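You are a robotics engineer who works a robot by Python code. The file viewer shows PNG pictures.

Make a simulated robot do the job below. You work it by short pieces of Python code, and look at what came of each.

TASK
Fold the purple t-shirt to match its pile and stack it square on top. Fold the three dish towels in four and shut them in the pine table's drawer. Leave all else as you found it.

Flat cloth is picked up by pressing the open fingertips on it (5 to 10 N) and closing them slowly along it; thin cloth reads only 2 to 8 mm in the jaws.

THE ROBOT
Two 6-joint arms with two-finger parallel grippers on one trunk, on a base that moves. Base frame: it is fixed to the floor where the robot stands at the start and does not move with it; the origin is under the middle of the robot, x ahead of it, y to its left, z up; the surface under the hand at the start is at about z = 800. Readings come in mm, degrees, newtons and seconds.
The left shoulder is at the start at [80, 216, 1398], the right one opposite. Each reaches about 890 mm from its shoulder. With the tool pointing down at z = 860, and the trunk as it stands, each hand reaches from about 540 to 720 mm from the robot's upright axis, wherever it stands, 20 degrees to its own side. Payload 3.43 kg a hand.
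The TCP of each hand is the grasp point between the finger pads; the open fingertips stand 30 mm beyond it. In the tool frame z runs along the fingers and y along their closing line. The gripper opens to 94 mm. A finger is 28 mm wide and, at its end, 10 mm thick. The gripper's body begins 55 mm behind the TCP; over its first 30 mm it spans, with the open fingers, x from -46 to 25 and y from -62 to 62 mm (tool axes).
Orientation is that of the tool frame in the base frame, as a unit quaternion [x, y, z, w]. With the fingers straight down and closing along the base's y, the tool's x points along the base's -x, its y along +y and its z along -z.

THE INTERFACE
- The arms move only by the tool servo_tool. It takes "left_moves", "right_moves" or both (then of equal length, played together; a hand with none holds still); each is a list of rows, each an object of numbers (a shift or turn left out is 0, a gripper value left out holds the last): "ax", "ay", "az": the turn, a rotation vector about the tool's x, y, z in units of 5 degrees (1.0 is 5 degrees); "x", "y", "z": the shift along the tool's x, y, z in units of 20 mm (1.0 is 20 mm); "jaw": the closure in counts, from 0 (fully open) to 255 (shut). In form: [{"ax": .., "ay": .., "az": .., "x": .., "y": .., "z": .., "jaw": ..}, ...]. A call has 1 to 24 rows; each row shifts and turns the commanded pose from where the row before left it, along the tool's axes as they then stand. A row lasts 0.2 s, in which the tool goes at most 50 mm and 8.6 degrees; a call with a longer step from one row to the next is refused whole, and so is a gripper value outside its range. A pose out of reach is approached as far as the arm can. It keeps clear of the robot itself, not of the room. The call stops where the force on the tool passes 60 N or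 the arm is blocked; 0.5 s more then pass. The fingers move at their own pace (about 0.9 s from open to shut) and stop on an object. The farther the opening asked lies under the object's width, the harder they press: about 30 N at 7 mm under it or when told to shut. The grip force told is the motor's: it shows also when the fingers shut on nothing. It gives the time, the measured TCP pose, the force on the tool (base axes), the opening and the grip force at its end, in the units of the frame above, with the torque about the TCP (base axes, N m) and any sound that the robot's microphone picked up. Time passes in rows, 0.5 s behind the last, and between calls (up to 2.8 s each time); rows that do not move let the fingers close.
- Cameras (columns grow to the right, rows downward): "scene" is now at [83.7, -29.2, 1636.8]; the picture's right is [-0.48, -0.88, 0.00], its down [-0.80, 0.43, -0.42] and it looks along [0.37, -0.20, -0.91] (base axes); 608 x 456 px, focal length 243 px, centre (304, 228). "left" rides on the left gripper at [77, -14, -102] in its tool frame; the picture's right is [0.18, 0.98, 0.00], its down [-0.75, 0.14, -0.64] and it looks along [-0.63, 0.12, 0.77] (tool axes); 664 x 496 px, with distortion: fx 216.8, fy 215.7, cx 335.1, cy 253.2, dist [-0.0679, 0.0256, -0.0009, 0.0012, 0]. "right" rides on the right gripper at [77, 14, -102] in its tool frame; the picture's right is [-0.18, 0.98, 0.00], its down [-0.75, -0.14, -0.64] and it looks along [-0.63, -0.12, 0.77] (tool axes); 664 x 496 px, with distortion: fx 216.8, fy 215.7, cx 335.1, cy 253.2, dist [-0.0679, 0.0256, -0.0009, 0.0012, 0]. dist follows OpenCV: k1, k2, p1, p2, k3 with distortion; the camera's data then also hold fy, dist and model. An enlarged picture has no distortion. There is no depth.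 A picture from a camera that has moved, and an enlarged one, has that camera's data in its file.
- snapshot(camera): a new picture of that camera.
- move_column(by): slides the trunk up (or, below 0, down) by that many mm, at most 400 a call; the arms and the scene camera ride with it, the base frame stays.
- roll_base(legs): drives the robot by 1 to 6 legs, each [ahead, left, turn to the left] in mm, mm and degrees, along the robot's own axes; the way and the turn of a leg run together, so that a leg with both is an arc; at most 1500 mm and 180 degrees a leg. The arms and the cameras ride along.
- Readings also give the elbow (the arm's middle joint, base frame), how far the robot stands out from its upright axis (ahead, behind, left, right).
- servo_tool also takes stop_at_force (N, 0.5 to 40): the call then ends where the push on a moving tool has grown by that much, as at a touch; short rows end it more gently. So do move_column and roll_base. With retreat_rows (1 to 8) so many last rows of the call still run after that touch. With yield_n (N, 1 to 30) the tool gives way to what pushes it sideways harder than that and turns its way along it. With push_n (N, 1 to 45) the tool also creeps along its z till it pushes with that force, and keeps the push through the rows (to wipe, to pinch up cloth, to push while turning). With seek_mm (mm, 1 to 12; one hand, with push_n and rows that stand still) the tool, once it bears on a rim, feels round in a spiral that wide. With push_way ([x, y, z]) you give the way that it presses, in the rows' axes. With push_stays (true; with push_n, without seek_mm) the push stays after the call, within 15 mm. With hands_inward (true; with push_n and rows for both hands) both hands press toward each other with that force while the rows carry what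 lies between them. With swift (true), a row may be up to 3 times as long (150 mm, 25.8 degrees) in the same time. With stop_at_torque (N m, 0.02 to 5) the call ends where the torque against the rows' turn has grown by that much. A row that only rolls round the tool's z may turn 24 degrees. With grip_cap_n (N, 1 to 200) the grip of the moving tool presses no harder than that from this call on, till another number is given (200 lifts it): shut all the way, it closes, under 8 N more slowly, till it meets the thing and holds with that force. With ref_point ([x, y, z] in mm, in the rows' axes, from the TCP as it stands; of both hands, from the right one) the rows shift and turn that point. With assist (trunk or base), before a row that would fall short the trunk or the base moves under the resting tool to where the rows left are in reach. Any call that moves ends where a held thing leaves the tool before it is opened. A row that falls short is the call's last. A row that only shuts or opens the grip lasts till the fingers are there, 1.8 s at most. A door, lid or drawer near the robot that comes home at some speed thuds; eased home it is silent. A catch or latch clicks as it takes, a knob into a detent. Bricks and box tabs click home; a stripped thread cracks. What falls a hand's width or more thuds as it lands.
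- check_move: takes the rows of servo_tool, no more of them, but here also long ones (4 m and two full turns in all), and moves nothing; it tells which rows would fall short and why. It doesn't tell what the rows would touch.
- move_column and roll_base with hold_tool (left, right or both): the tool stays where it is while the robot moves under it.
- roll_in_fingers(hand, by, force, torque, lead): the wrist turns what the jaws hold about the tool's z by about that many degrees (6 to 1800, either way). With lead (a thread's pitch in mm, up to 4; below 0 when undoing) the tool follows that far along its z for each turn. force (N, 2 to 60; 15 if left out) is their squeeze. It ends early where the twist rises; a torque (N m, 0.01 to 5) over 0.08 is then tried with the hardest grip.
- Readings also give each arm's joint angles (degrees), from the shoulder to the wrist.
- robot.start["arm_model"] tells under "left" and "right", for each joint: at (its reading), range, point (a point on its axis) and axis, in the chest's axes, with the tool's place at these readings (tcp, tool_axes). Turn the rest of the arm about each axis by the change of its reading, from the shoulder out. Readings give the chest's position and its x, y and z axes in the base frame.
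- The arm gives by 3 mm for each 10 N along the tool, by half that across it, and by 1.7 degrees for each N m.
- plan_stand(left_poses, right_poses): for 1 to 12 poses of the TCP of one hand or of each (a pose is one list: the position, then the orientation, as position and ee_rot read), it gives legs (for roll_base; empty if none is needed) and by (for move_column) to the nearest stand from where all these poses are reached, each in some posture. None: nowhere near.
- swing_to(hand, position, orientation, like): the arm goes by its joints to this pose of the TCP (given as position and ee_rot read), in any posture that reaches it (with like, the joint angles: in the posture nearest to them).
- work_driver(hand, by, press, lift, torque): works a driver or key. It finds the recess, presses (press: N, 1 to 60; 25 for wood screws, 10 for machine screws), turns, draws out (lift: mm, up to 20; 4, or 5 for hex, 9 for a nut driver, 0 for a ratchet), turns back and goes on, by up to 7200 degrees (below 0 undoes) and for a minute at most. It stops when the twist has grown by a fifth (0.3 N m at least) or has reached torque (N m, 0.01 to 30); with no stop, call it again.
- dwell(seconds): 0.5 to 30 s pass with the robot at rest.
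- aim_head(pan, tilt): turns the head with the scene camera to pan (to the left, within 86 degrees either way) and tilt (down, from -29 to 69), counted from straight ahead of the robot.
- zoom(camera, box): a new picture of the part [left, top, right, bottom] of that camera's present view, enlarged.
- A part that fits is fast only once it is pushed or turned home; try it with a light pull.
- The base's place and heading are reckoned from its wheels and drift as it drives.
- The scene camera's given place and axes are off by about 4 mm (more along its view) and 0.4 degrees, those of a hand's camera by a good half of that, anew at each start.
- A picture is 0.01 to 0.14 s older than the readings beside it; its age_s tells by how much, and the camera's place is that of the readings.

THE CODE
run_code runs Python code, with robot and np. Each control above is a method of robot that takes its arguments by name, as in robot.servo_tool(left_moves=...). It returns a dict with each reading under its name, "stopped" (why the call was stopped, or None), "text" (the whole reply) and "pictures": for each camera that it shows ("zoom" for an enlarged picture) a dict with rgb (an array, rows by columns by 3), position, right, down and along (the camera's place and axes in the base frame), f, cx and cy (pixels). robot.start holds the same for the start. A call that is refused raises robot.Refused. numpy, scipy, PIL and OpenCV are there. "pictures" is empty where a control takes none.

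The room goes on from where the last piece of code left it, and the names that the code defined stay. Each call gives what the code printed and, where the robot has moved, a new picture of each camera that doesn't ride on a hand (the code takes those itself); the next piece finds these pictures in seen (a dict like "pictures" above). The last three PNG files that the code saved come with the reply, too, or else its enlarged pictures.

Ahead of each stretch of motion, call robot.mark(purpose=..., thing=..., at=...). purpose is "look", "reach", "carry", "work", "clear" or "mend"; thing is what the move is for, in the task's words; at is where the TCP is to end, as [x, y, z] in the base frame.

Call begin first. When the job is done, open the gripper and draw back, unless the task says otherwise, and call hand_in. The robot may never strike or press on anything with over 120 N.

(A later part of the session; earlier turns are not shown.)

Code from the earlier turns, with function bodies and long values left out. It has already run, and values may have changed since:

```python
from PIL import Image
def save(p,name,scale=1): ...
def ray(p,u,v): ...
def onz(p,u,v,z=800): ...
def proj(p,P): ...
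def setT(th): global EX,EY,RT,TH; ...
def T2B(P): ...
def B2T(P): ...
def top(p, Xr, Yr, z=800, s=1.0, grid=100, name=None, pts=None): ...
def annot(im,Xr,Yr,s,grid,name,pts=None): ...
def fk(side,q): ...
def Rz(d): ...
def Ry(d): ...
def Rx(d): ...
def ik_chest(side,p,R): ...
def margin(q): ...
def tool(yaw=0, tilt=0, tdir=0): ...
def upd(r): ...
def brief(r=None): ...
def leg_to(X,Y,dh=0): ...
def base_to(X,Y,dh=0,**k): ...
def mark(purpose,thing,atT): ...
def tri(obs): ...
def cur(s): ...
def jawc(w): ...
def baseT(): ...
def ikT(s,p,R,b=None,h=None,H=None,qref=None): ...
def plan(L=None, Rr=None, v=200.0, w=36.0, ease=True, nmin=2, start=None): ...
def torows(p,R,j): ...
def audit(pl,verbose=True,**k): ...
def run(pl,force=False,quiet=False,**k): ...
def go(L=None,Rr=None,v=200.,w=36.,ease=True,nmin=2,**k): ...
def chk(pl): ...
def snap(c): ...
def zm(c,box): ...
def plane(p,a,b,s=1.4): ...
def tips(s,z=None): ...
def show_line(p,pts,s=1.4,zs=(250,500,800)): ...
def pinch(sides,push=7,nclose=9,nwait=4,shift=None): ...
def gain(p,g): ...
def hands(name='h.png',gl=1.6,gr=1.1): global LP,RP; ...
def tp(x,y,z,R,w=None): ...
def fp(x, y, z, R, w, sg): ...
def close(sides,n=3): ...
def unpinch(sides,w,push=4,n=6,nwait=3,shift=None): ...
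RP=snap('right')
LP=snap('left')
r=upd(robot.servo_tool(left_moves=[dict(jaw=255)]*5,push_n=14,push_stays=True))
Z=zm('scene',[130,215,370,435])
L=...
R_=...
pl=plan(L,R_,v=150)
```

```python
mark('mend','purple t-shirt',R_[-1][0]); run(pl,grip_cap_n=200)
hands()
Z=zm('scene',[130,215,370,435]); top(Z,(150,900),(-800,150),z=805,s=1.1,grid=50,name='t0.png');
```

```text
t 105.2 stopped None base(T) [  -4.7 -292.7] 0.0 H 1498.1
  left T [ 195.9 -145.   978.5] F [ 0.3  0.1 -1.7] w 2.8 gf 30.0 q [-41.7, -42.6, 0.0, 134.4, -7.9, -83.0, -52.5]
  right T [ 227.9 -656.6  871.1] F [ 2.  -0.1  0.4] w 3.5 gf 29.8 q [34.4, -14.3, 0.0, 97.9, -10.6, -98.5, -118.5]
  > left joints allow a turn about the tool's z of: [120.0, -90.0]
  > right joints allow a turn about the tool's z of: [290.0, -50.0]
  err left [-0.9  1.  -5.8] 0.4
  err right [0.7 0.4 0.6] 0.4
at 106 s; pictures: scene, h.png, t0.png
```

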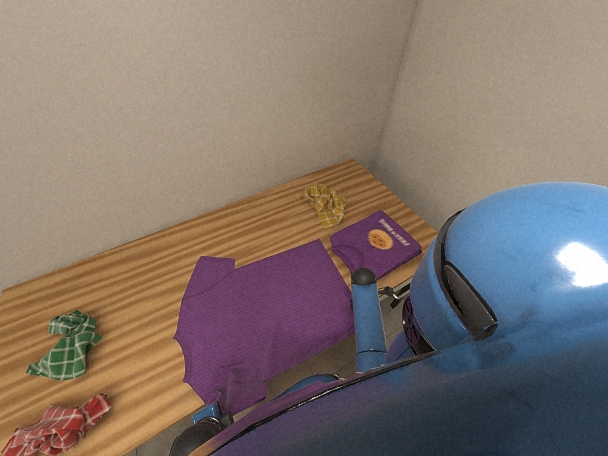

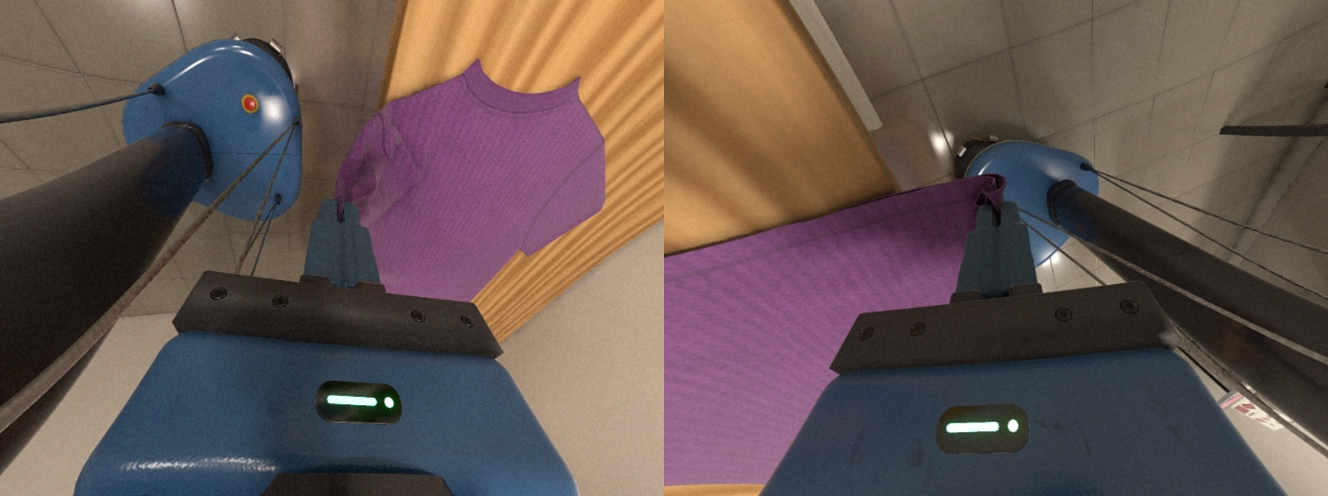

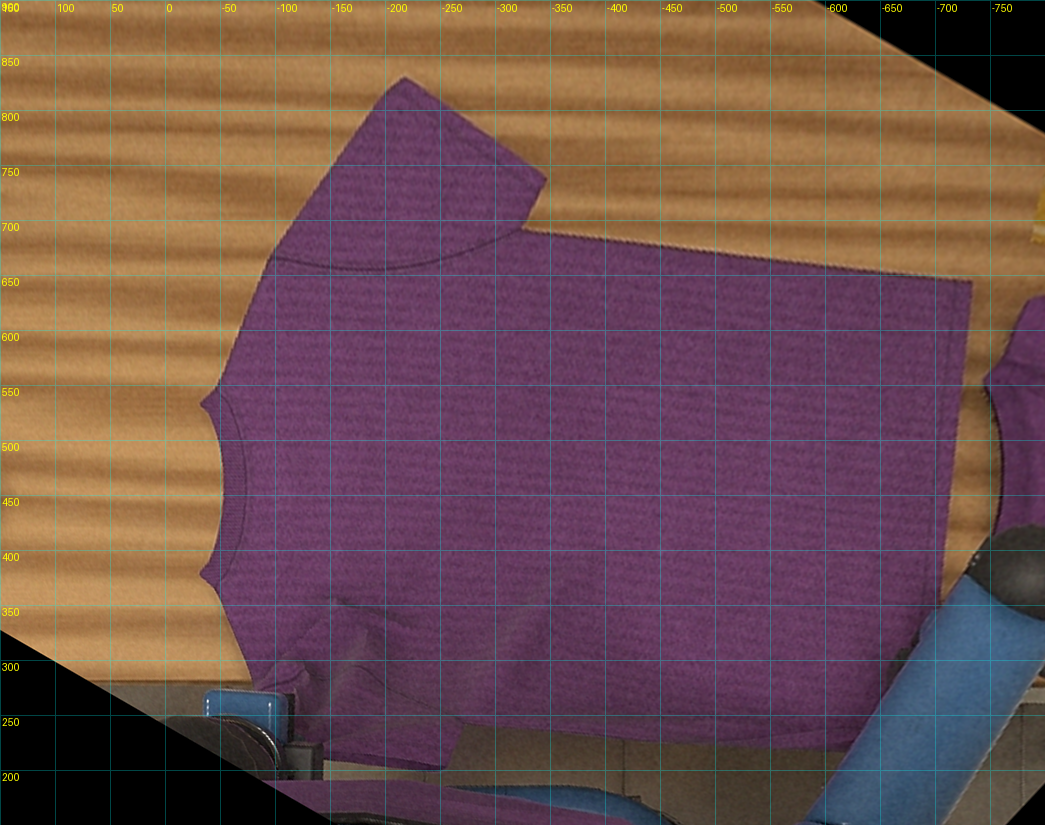

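```python
L=[tp(255,-160,940,tool(-100,10)),tp(335,-174,915,tool(-110,4)),tp(420,-184,885,tool(-118,4,150)),tp(482,-189,850,tool(-123,10,150)),tp(506,-190,824,tool(-124,14,150))]
R_=[tp(232,-664,850,tool(84,16,180)),tp(258,-674,858,tool(84,14,180)),tp(288,-681,850,tool(84,10,180)),tp(310,-685,834,tool(84,4,180)),tp(320,-686,816,tool(84,0))]
pl=plan(L,R_,v=130); audit(pl); chk(pl)
mark('work','purple t-shirt',L[-1][0]); run(pl)
hands()
Z=zm('scene',[130,215,370,435]); top(Z,(150,900),(-800,150),z=805,s=1.1,grid=50,name='t0.png');
```

```text
audit left rows 15 margin (np.float64(12.9), 0, array([-41., -42.,   0., 134.,  -8., -83., -53.])) elbow z 1134 jump 16 end q [ -16.   32.    0.   35.   -3.  -81. -107.]
 audit right rows 15 margin (np.float64(15.6), 6, array([  35.,  -10.,    0.,   98.,   -8.,  -99., -119.])) elbow z 1134 jump 4 end q [  36.   -7.    0.   88.    0.  -82. -120.]
every row is in reach
t 109.0 stopped None base(T) [  -4.6 -292.7] 0.0 H 1498.1
  left T [ 512.9 -192.9  853.2] F [ 0.3 -0.2 -0.5] w 3.1 gf 30.0 q [-16.2, 30.4, 0.0, 37.9, -3.1, -81.8, -106.9]
  right T [ 319.8 -686.6  845.3] F [ 0.3 -0.3  0.5] w 3.5 gf 30.3 q [36.3, -7.3, 0.0, 88.8, -0.1, -81.7, -120.1]
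  > left joints allow a turn about the tool's z of: [60.0, -280.0]
  > right joints allow a turn about the tool's z of: [290.0, -50.0]
  err left [0.6 0.7 0.1] 0.3
  err right [-0.2 -0.6 -0.7] 0.3
at 109 s; pictures: scene, h.png, t0.png
```

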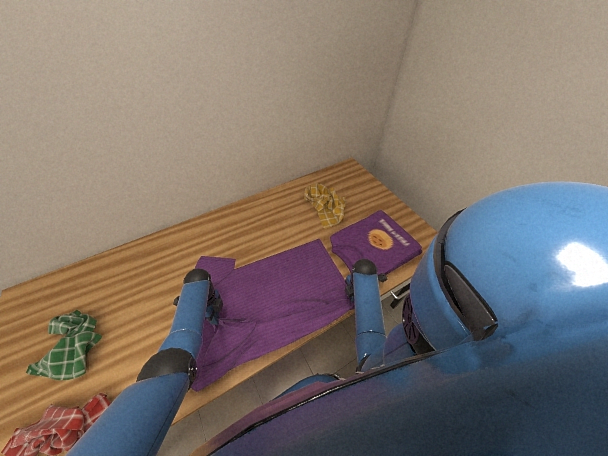

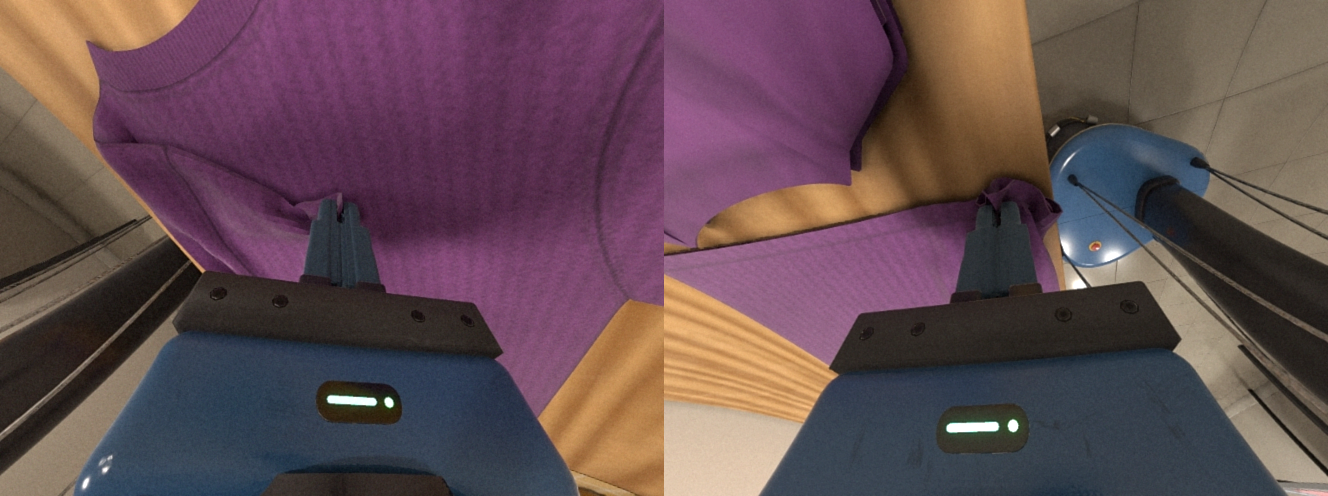

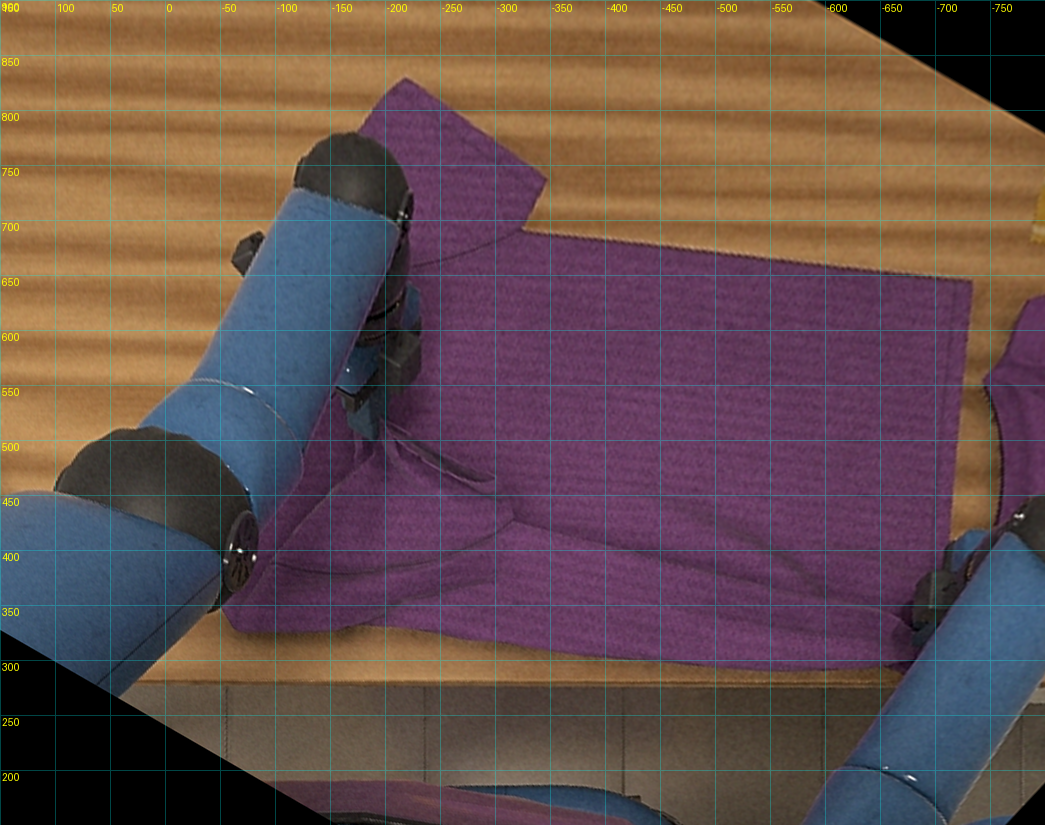

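```python
save(gain(zm('right',[230,120,430,270]),1.3),'r.png',1.4)
save(gain(zm('scene',[250,255,380,352]),1.4),'s.png',1.6)
```

```text
at 109 s; pictures: r.png, s.png
```

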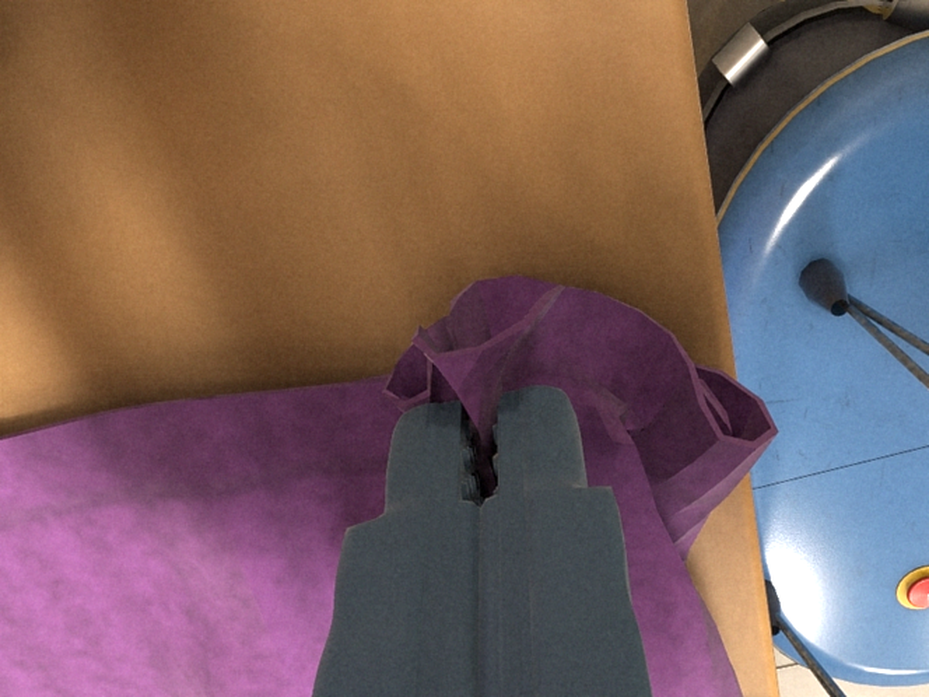

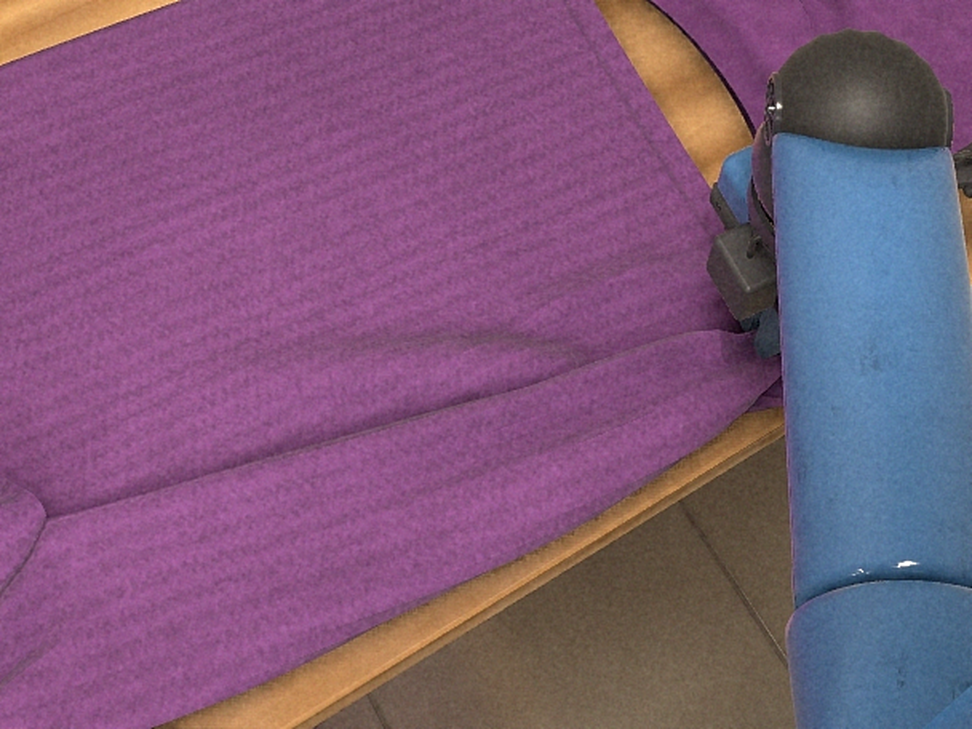

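```python
mark('work','purple t-shirt',[340,-684,840])
go([tp(514,-192,818,tool(-124,14,150))],[tp(338,-682,809,tool(84))],v=50,quiet=True)
mark('clear','purple t-shirt',[400,-680,920])
pl=plan([tp(516,-193,820,tool(-124,13,150),14),tp(524,-198,826,tool(-124,10,150),26),tp(528,-200,850,tool(-124,5,150),34),tp(540,-200,895,tool(-124,4,0),38)],
        [tp(344,-683,808,tool(84),16),tp(358,-685,808,tool(84),42),tp(362,-685,835,tool(84),42),tp(400,-690,895,tool(84),38)],v=70,w=20); audit(pl); run(pl)
hands()
Z=zm('scene',[130,215,370,435]); top(Z,(150,900),(-800,150),z=805,s=1.1,grid=50,name='t0.png');
```

```text
audit left rows 10 margin (np.float64(5.5), 0, array([ -16.,   36.,    0.,   25.,   -3.,  -76., -106.])) elbow z 1165 jump 9 end q [ -15.   18.    0.   72.   -1.  -86. -109.]
 audit right rows 10 margin (np.float64(19.8), 10, array([  29.,    2.,    0.,   93.,   -0.,  -95., -113.])) elbow z 1134 jump 3 end q [  29.    2.    0.   93.   -0.  -95. -113.]
t 112.6 stopped None base(T) [  -4.6 -292.7] 0.0 H 1498.1
  left T [ 538.4 -200.8  924.6] F [-0.2  0.5 -1.2] w 37.4 gf 0.1 q [-15.6, 17.6, 0.0, 72.8, -1.6, -86.8, -108.4]
  right T [ 400.1 -690.1  923.8] F [-0.9 -1.4 -0.6] w 38.8 gf 0.1 q [29.2, 1.9, 0.0, 93.3, -0.2, -95.3, -113.1]
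  > left joints allow a turn about the tool's z of: [60.0, -280.0]
  > right joints allow a turn about the tool's z of: [280.0, -50.0]
  err left [ 0.5 -0.8 -0.3] 0.6
  err right [ 0.1 -0.1 -1.2] 0.3
at 113 s; pictures: scene, h.png, t0.png
```

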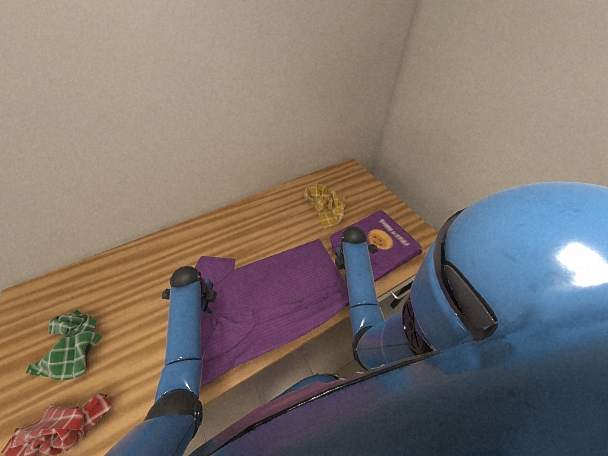

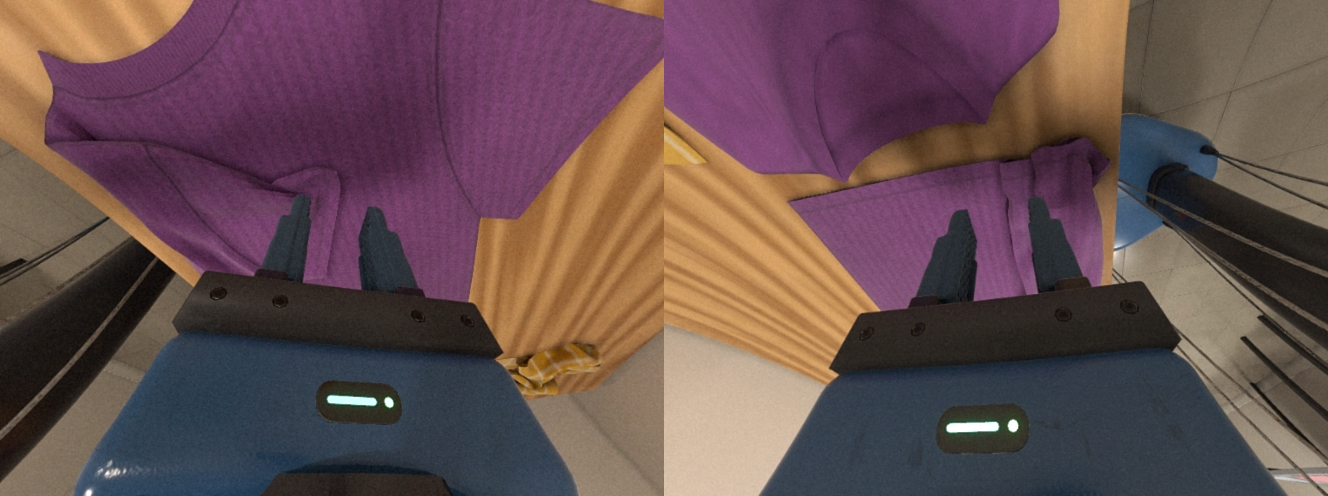

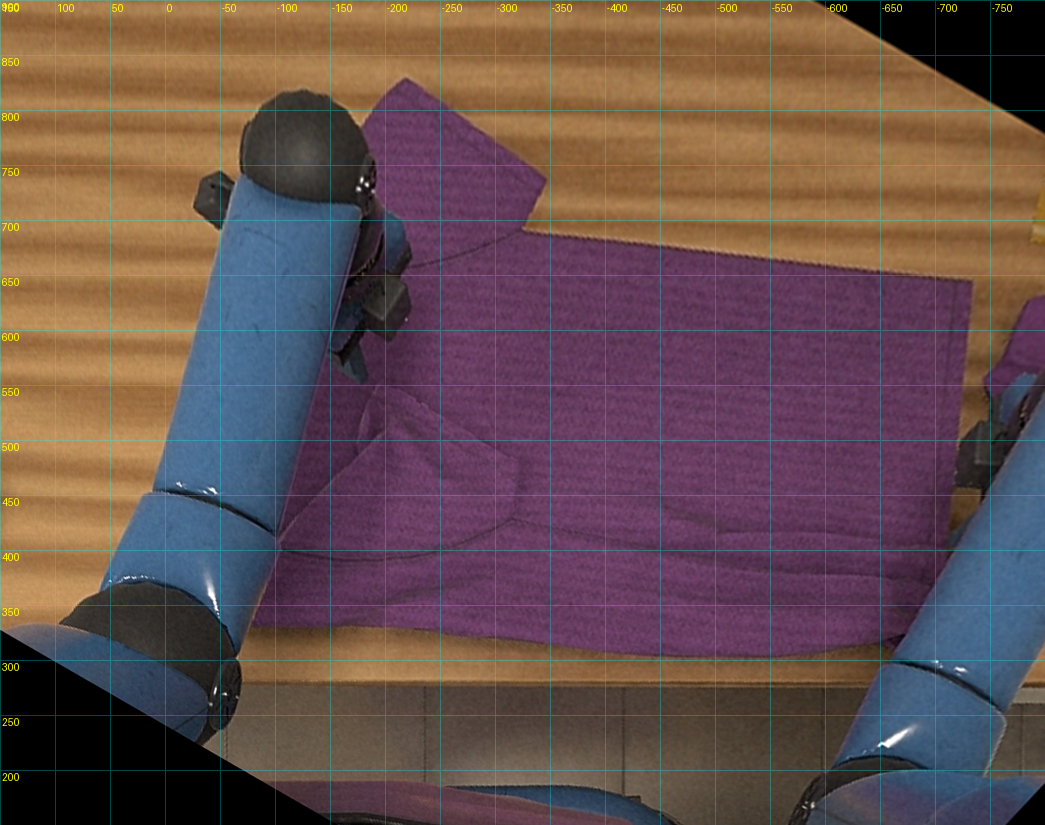

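```python
Z=zm('right',[290,110,480,252]); save(gain(Z,1.4),'r.png',1.4)
top(gain(RP,1.3),(260,700),(-780,-480),z=807,s=2.0,grid=50,name='t.png');
save(gain(zm('scene',[250,255,380,352]),1.4),'s.png',1.6)
```

```text
at 113 s; pictures: r.png, t.png, s.png
```

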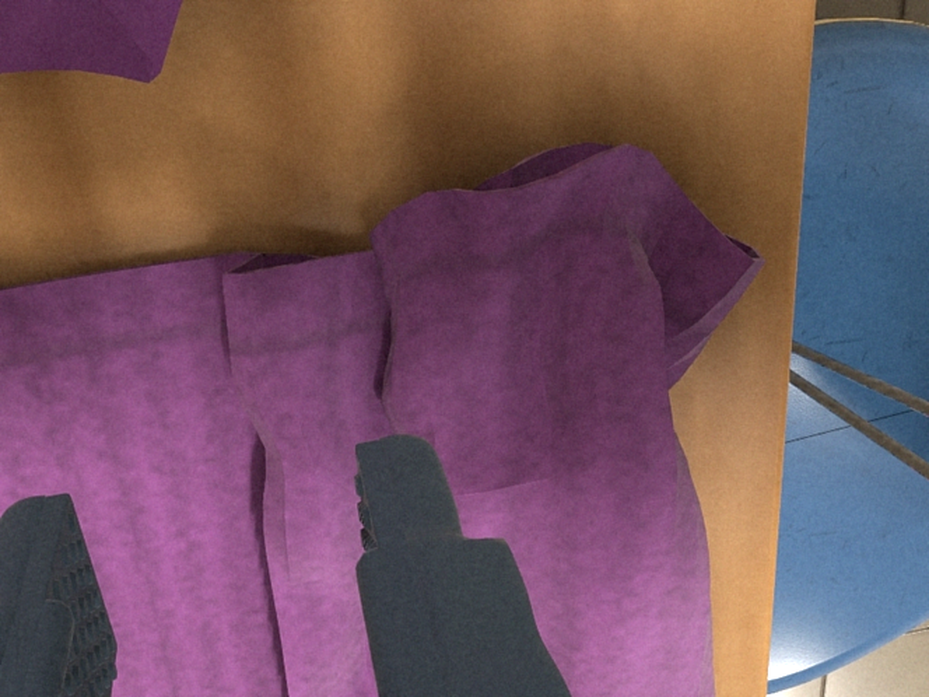

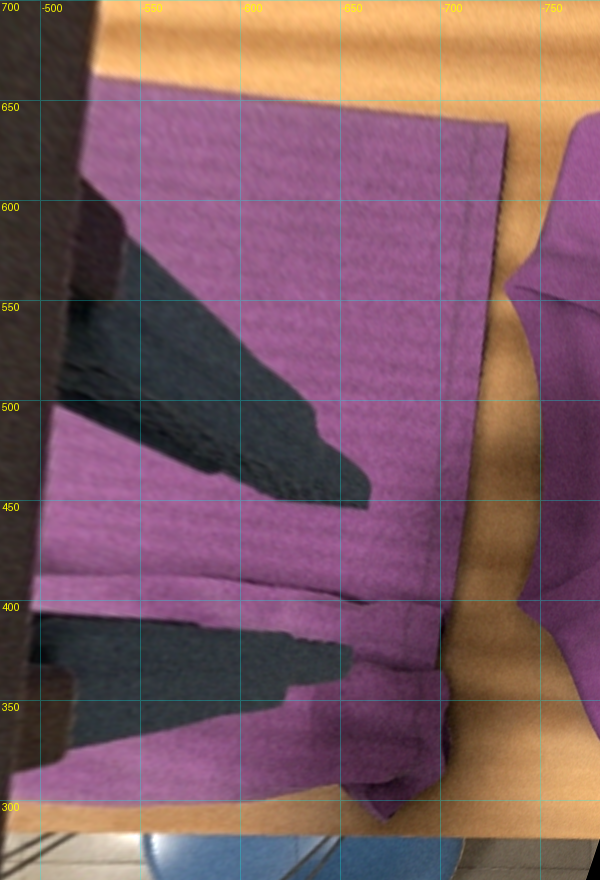

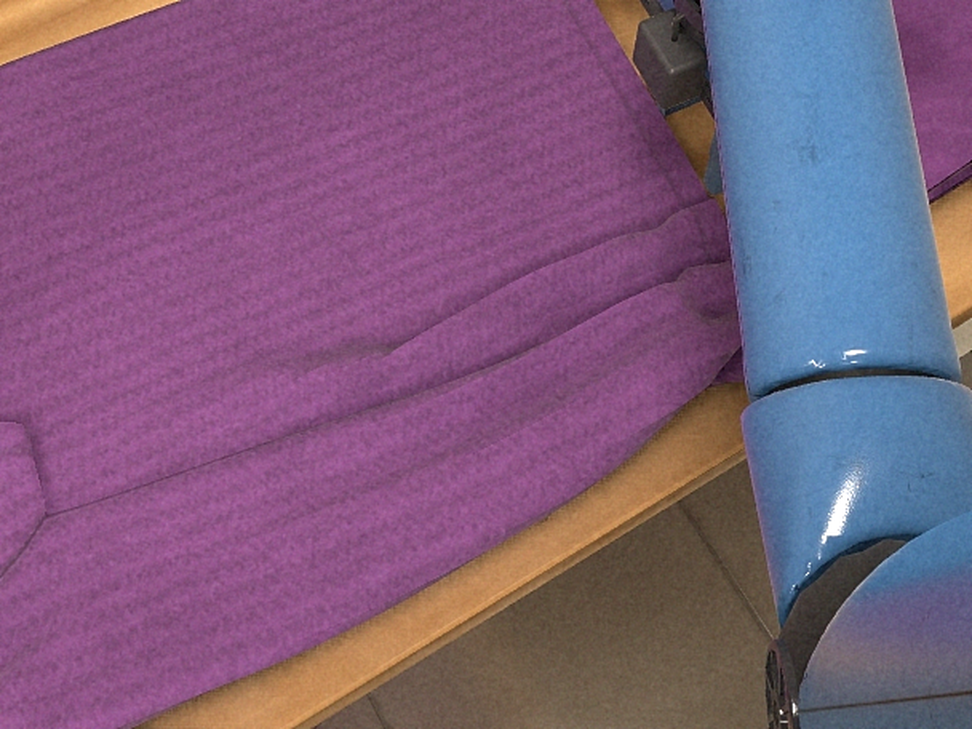

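```python
mark('reach','purple t-shirt',[803,-218,870])
r=base_to(135,-440); brief(r)
# far cuff runs from the tip (829,-217) to (737,-346); the sleeve's axis points outward along nS
cd=np.array([-92,-129.]); cd/=np.linalg.norm(cd); nS=np.array([-cd[1],cd[0]]); print(cd,nS)
gL=np.array([829,-217])+cd*22-nS*21; gR=np.array([641,-733])-21*np.array([.994,-.111])+21*np.array([.111,.994]); print(gL,gR)
yL=np.degrees(np.arctan2(nS[1],nS[0]))-90; print(yL)
pl=plan([([gL[0],gL[1],1018],tool(yL),32)],[([gR[0],gR[1],1018],tool(84),32)]); audit(pl); chk(pl)
```

```text
t 114.7 stopped None base(T) [ 143.5 -438. ] 0.1 H 1498.1
  left T [ 680.3 -344.2  925.1] F [ 1.1  0.6 -1.4] w 37.4 gf 0.0 q [-15.6, 17.7, 0.0, 72.6, -1.6, -86.8, -108.4]
  right T [ 542.2 -833.7  924.9] F [ 0.2 -0.8  0.2] w 38.8 gf 0.1 q [29.2, 1.9, 0.0, 93.2, -0.2, -95.3, -113.2]
[-0.58064102 -0.81415969] [ 0.81415969 -0.58064102]
[ 799.128544   -222.71805179] [ 622.457 -709.795]
-125.49564127749699
 audit left rows 6 margin (np.float64(21.2), 5, array([  -1.,   36.,    0.,   58.,   -0.,  -94., -124.])) elbow z 1163 jump 6 end q [  -0.   39.    0.   55.   -0.  -94. -125.]
 audit right rows 6 margin (np.float64(4.4), 6, array([   8.,    9.,    0.,  102.,    0., -111.,  -92.])) elbow z 1137 jump 5 end q [   8.    9.    0.  102.    0. -111.  -92.]
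every row is in reach
at 115 s; pictures: scene
```

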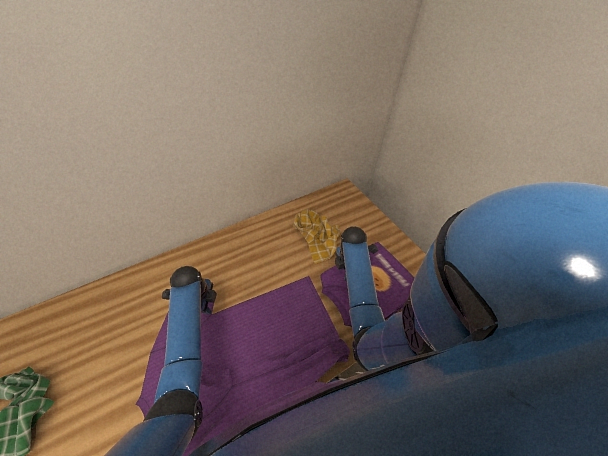

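```python
run(pl,quiet=True)
r=upd(robot.move_column(by=-145)); brief(r)
upd(robot.aim_head(pan=0,tilt=58))
hands()
top(gain(LP,1.6),(680,900),(-380,-100),z=802,s=2.5,grid=50,name='l.png',pts=tips('left'))
top(RP,(500,720),(-800,-560),z=802,s=2.5,grid=50,name='r.png',pts=tips('right'));
```

```text
t 119.6 stopped None base(T) [ 145.6 -442.9] 0.2 H 1353.6
  left T [ 800.5 -224.4  872.8] F [1.6 1.1 0.2] w 31.5 gf 0.0 q [-0.2, 39.6, 0.0, 53.4, -0.3, -93.1, -125.3]
  right T [ 623.9 -711.4  872.6] F [-0.8 -0.6  0.6] w 32.5 gf 0.0 q [8.0, 9.2, 0.0, 101.2, 0.0, -110.4, -91.9]
at 121 s; pictures: scene, h.png, l.png, r.png
```

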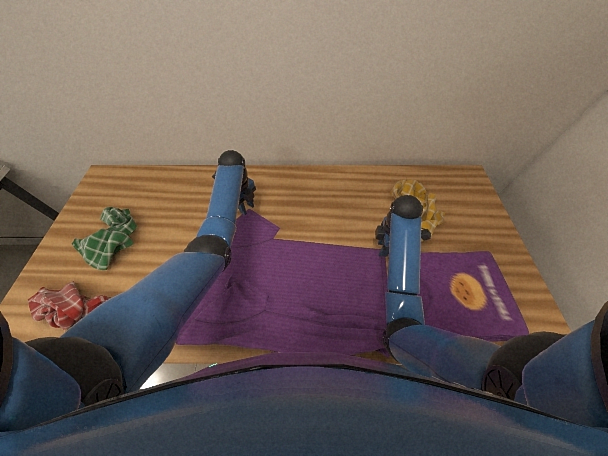

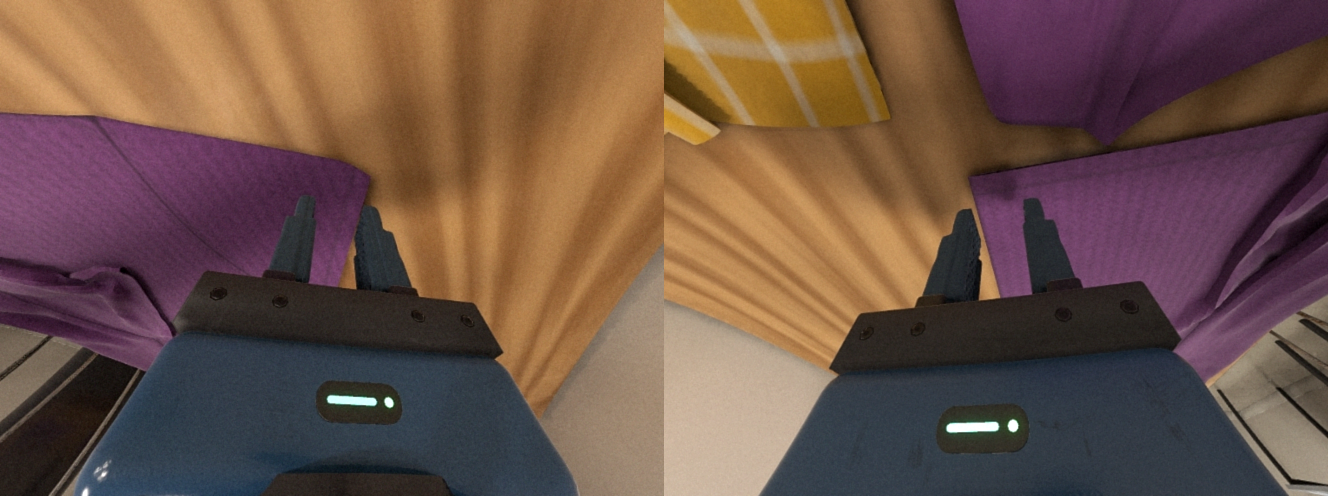

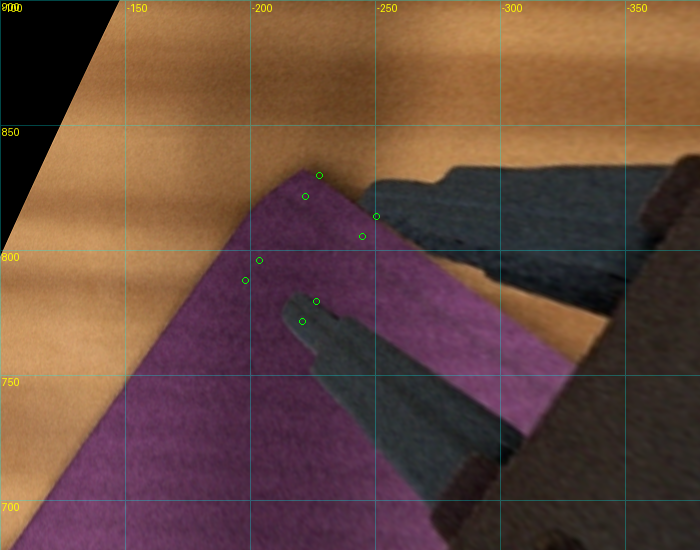

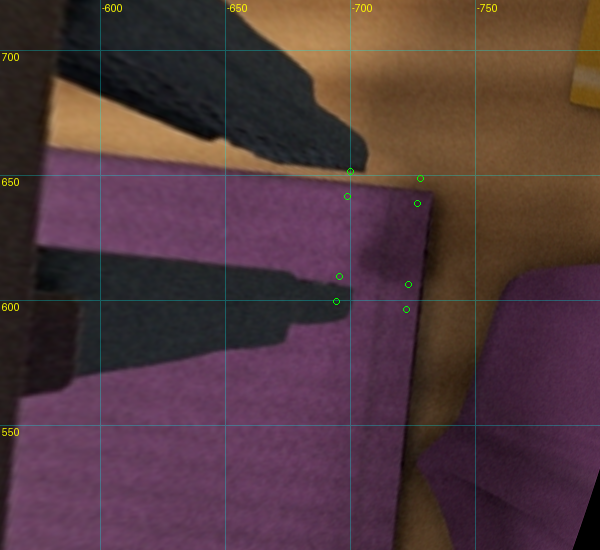

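```python
mark('reach','purple t-shirt',[800,-226,832])
go([([800,-226,838],)],[([622,-711,838],)],v=80,quiet=True)
pinch(['left','right'],push=7,nclose=7,nwait=4)
def both(gl=1.8,gr=1.2,name='z.png',box=(230,130,440,287)):
    a=gain(zm('left',box),gl); b=gain(zm('right',box),gr)
    Image.fromarray(np.hstack([a['rgb'],b['rgb']])).save(name)
both()
top(snap('scene'),(200,950),(-850,150),z=805,s=1.05,grid=50,name='t0.png');
```

```text
t 130.8 stopped None base(T) [ 145.5 -442.8] 0.2 H 1353.6
  left T [ 800.4 -226.   832.4] F [1.9 0.1 6.2] w 4.5 gf 29.8 q [-0.2, 41.1, 0.0, 43.1, 0.2, -84.0, -125.3]
  right T [ 621.  -711.5  832.6] F [-0.2 -1.2  7.7] w 6.3 gf 13.3 q [7.9, 7.9, 0.0, 95.4, -0.1, -103.5, -91.8]
  > left joints allow a turn about the tool's z of: [40.0, -290.0]
  > right joints allow a turn about the tool's z of: [260.0, -80.0]
at 131 s; pictures: scene, z.png, t0.png
```

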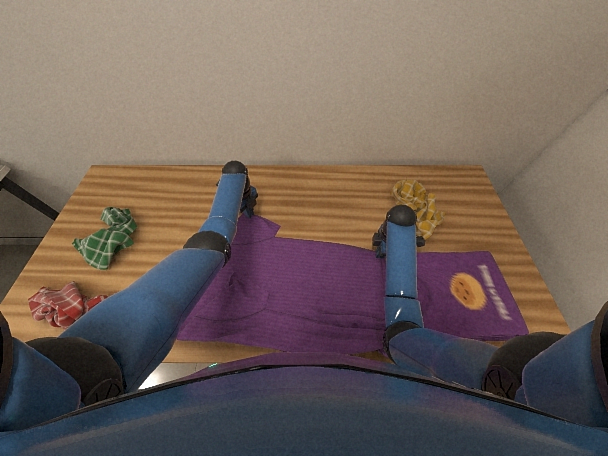

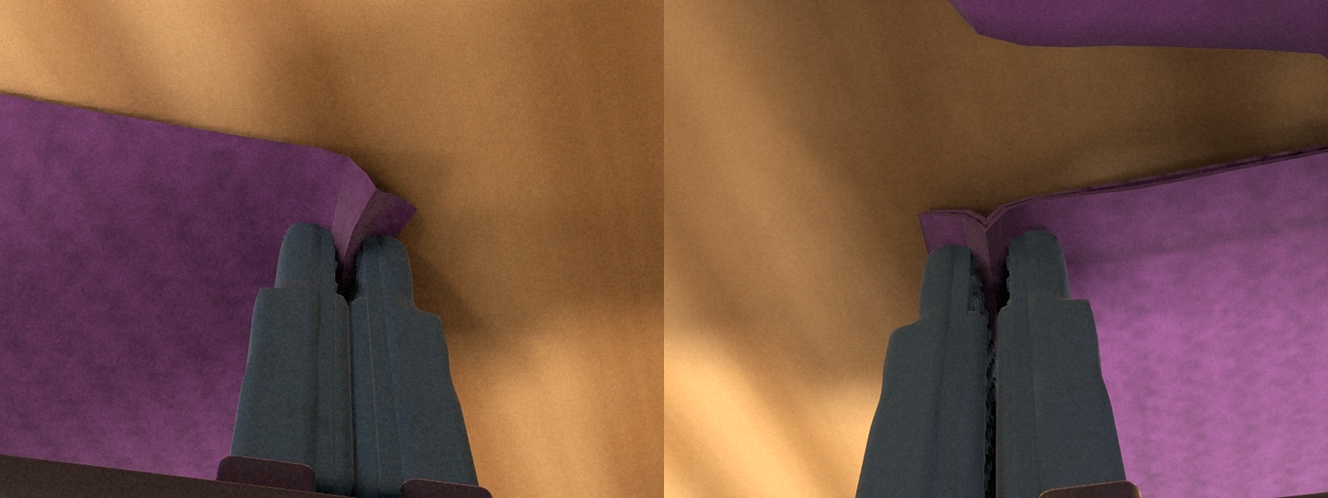

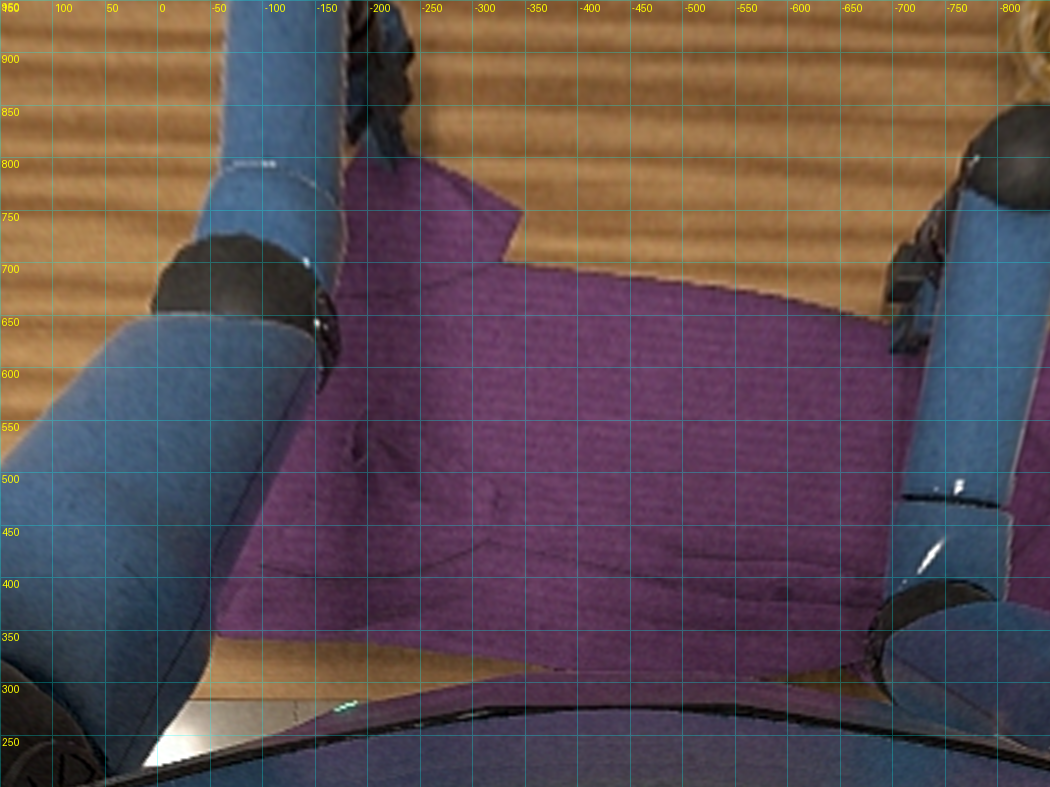

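```python
L=[tp(803,-222,812,tool(-125,3)),tp(816,-195,818,tool(-123,10)),tp(829,-160,820,tool(-122,15))]
R_=[tp(628,-709,812,tool(85)),tp(668,-690,818,tool(88)),tp(706,-666,820,tool(90))]
pl=plan(L,R_,v=70); audit(pl)
mark('work','purple t-shirt',L[-1][0]); run(pl)
hands()
top(snap('scene'),(200,950),(-850,150),z=805,s=1.05,grid=50,name='t0.png');
```

```text
audit left rows 9 margin (np.float64(25.3), 0, array([  -0.,   40.,    0.,   45.,    0.,  -85., -126.])) elbow z 1070 jump 4 end q [   7.   33.    0.   59.    2.  -78. -129.]
 audit right rows 9 margin (np.float64(9.9), 2, array([   7.,    9.,    0.,   96.,   -0., -105.,  -92.])) elbow z 999 jump 2 end q [   1.   21.    0.   81.   -0. -102.  -91.]
t 133.2 stopped None base(T) [ 145.5 -442.8] 0.2 H 1353.6
  left T [ 820.9 -160.3  844.5] F [ 0.6 -0.5 -0.4] w 4.5 gf 29.7 q [6.5, 33.8, 0.0, 57.5, 1.3, -76.7, -128.8]
  right T [ 706.4 -665.2  846.9] F [-0.  -1.9 -0.3] w 6.3 gf 12.4 q [1.2, 21.0, 0.0, 79.9, 0.0, -100.7, -91.3]
  > left joints allow a turn about the tool's z of: [40.0, -300.0]
  > right joints allow a turn about the tool's z of: [260.0, -80.0]
  err left [-0.4 -0.3 -4.5] 0.6
  err right [ 0.4  0.8 -3.1] 0.2
at 133 s; pictures: scene, h.png, t0.png
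```

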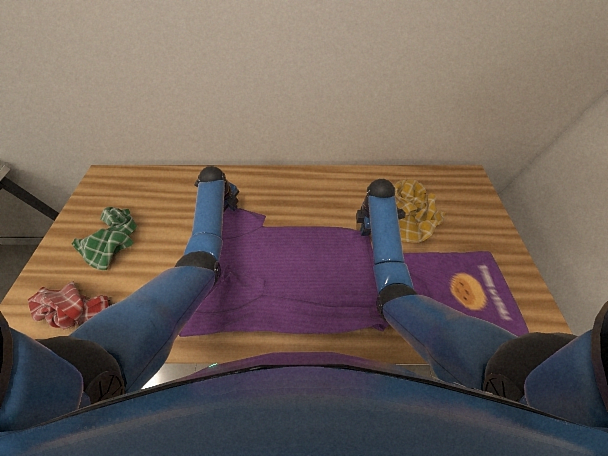

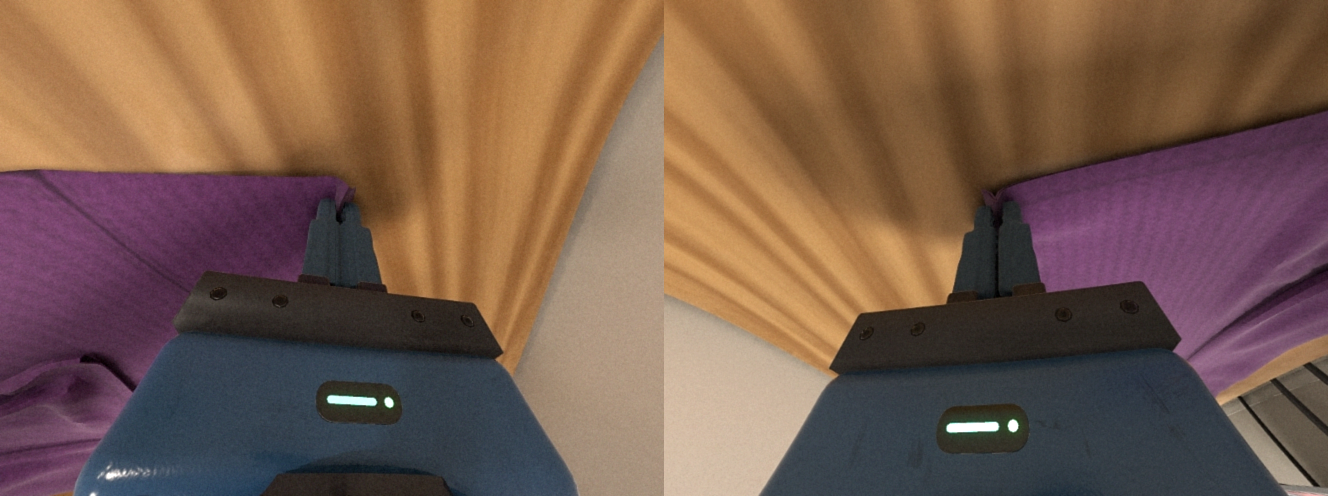

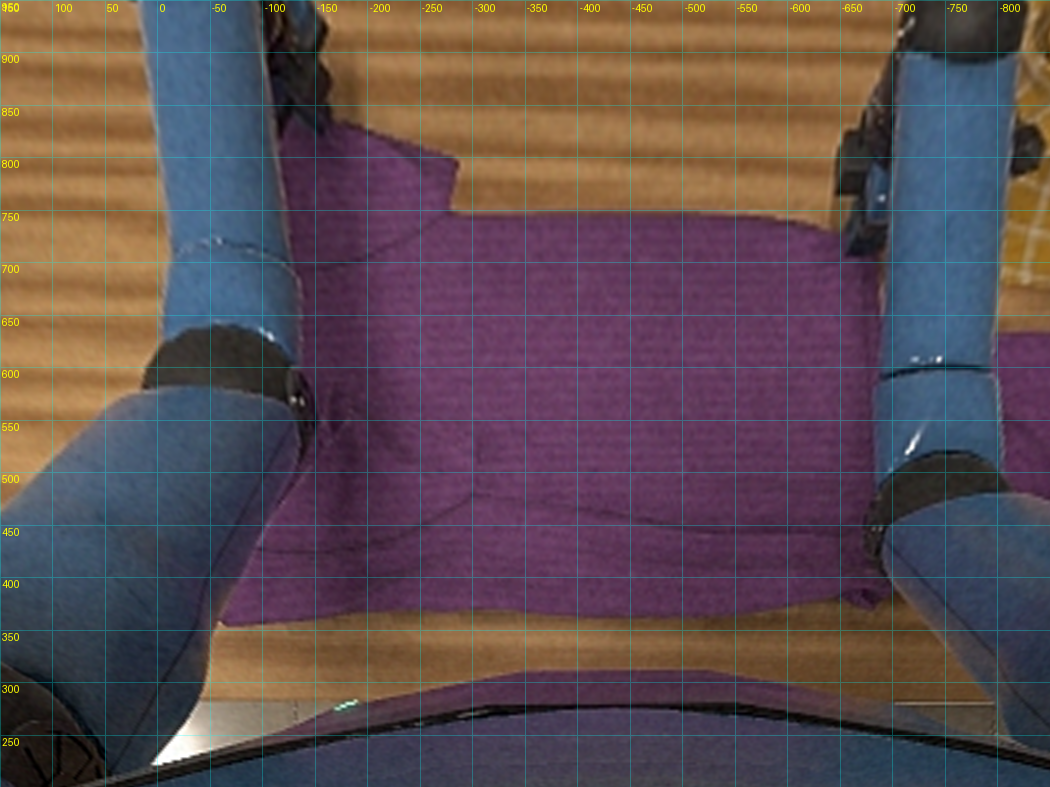

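```python
L=[tp(792,-160,878,tool(-112,20,0)),tp(700,-162,918,tool(-95,28,8)),tp(600,-164,900,tool(-78,34,18)),tp(512,-166,858,tool(-65,40,28)),tp(470,-167,828,tool(-59,44,32))]
R_=[tp(691,-665,842,tool(90,12)),tp(650,-665,858,tool(90,24)),tp(606,-665,848,tool(90,34)),tp(580,-665,831,tool(90,41)),tp(569,-665,819,tool(90,44))]
pl=plan(L,R_,v=130); audit(pl); chk(pl)
mark('work','purple t-shirt',L[-1][0]); run(pl)
hands()
top(snap('scene'),(200,950),(-850,150),z=805,s=1.05,grid=50,name='t0.png');
```

```text
audit left rows 18 margin (np.float64(15.1), 14, array([  0., -27.,   0., 132., -16., -70., -69.])) elbow z 990 jump 12 end q [-14. -40.   0. 127. -36. -58. -34.]
 audit right rows 18 margin (np.float64(14.1), 0, array([   1.,   20.,    0.,   81.,    0., -101.,  -91.])) elbow z 990 jump 6 end q [  2. -28.   0. 120.   2. -48. -93.]
every row is in reach
t 137.4 stopped None base(T) [ 145.5 -442.8] 0.2 H 1353.6
  left T [ 452.  -176.7  850.1] F [ 0.6  0.4 -2.5] w 4.2 gf 29.8 q [-13.9, -39.6, 0.0, 126.8, -35.2, -58.9, -34.1]
  right T [ 548.5 -664.8  840.2] F [-2.2 -0.1  1.9] w 4.5 gf 29.7 q [3.0, -27.5, 0.0, 119.4, 2.9, -48.1, -94.0]
  > left joints allow a turn about the tool's z of: [130.0, -200.0]
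  > right joints allow a turn about the tool's z of: [260.0, -80.0]
  err left [-0.4  1.4  0.5] 0.4
  err right [ 0.4  0.2 -0.4] 0.3
at 138 s; pictures: scene, h.png, t0.png
```

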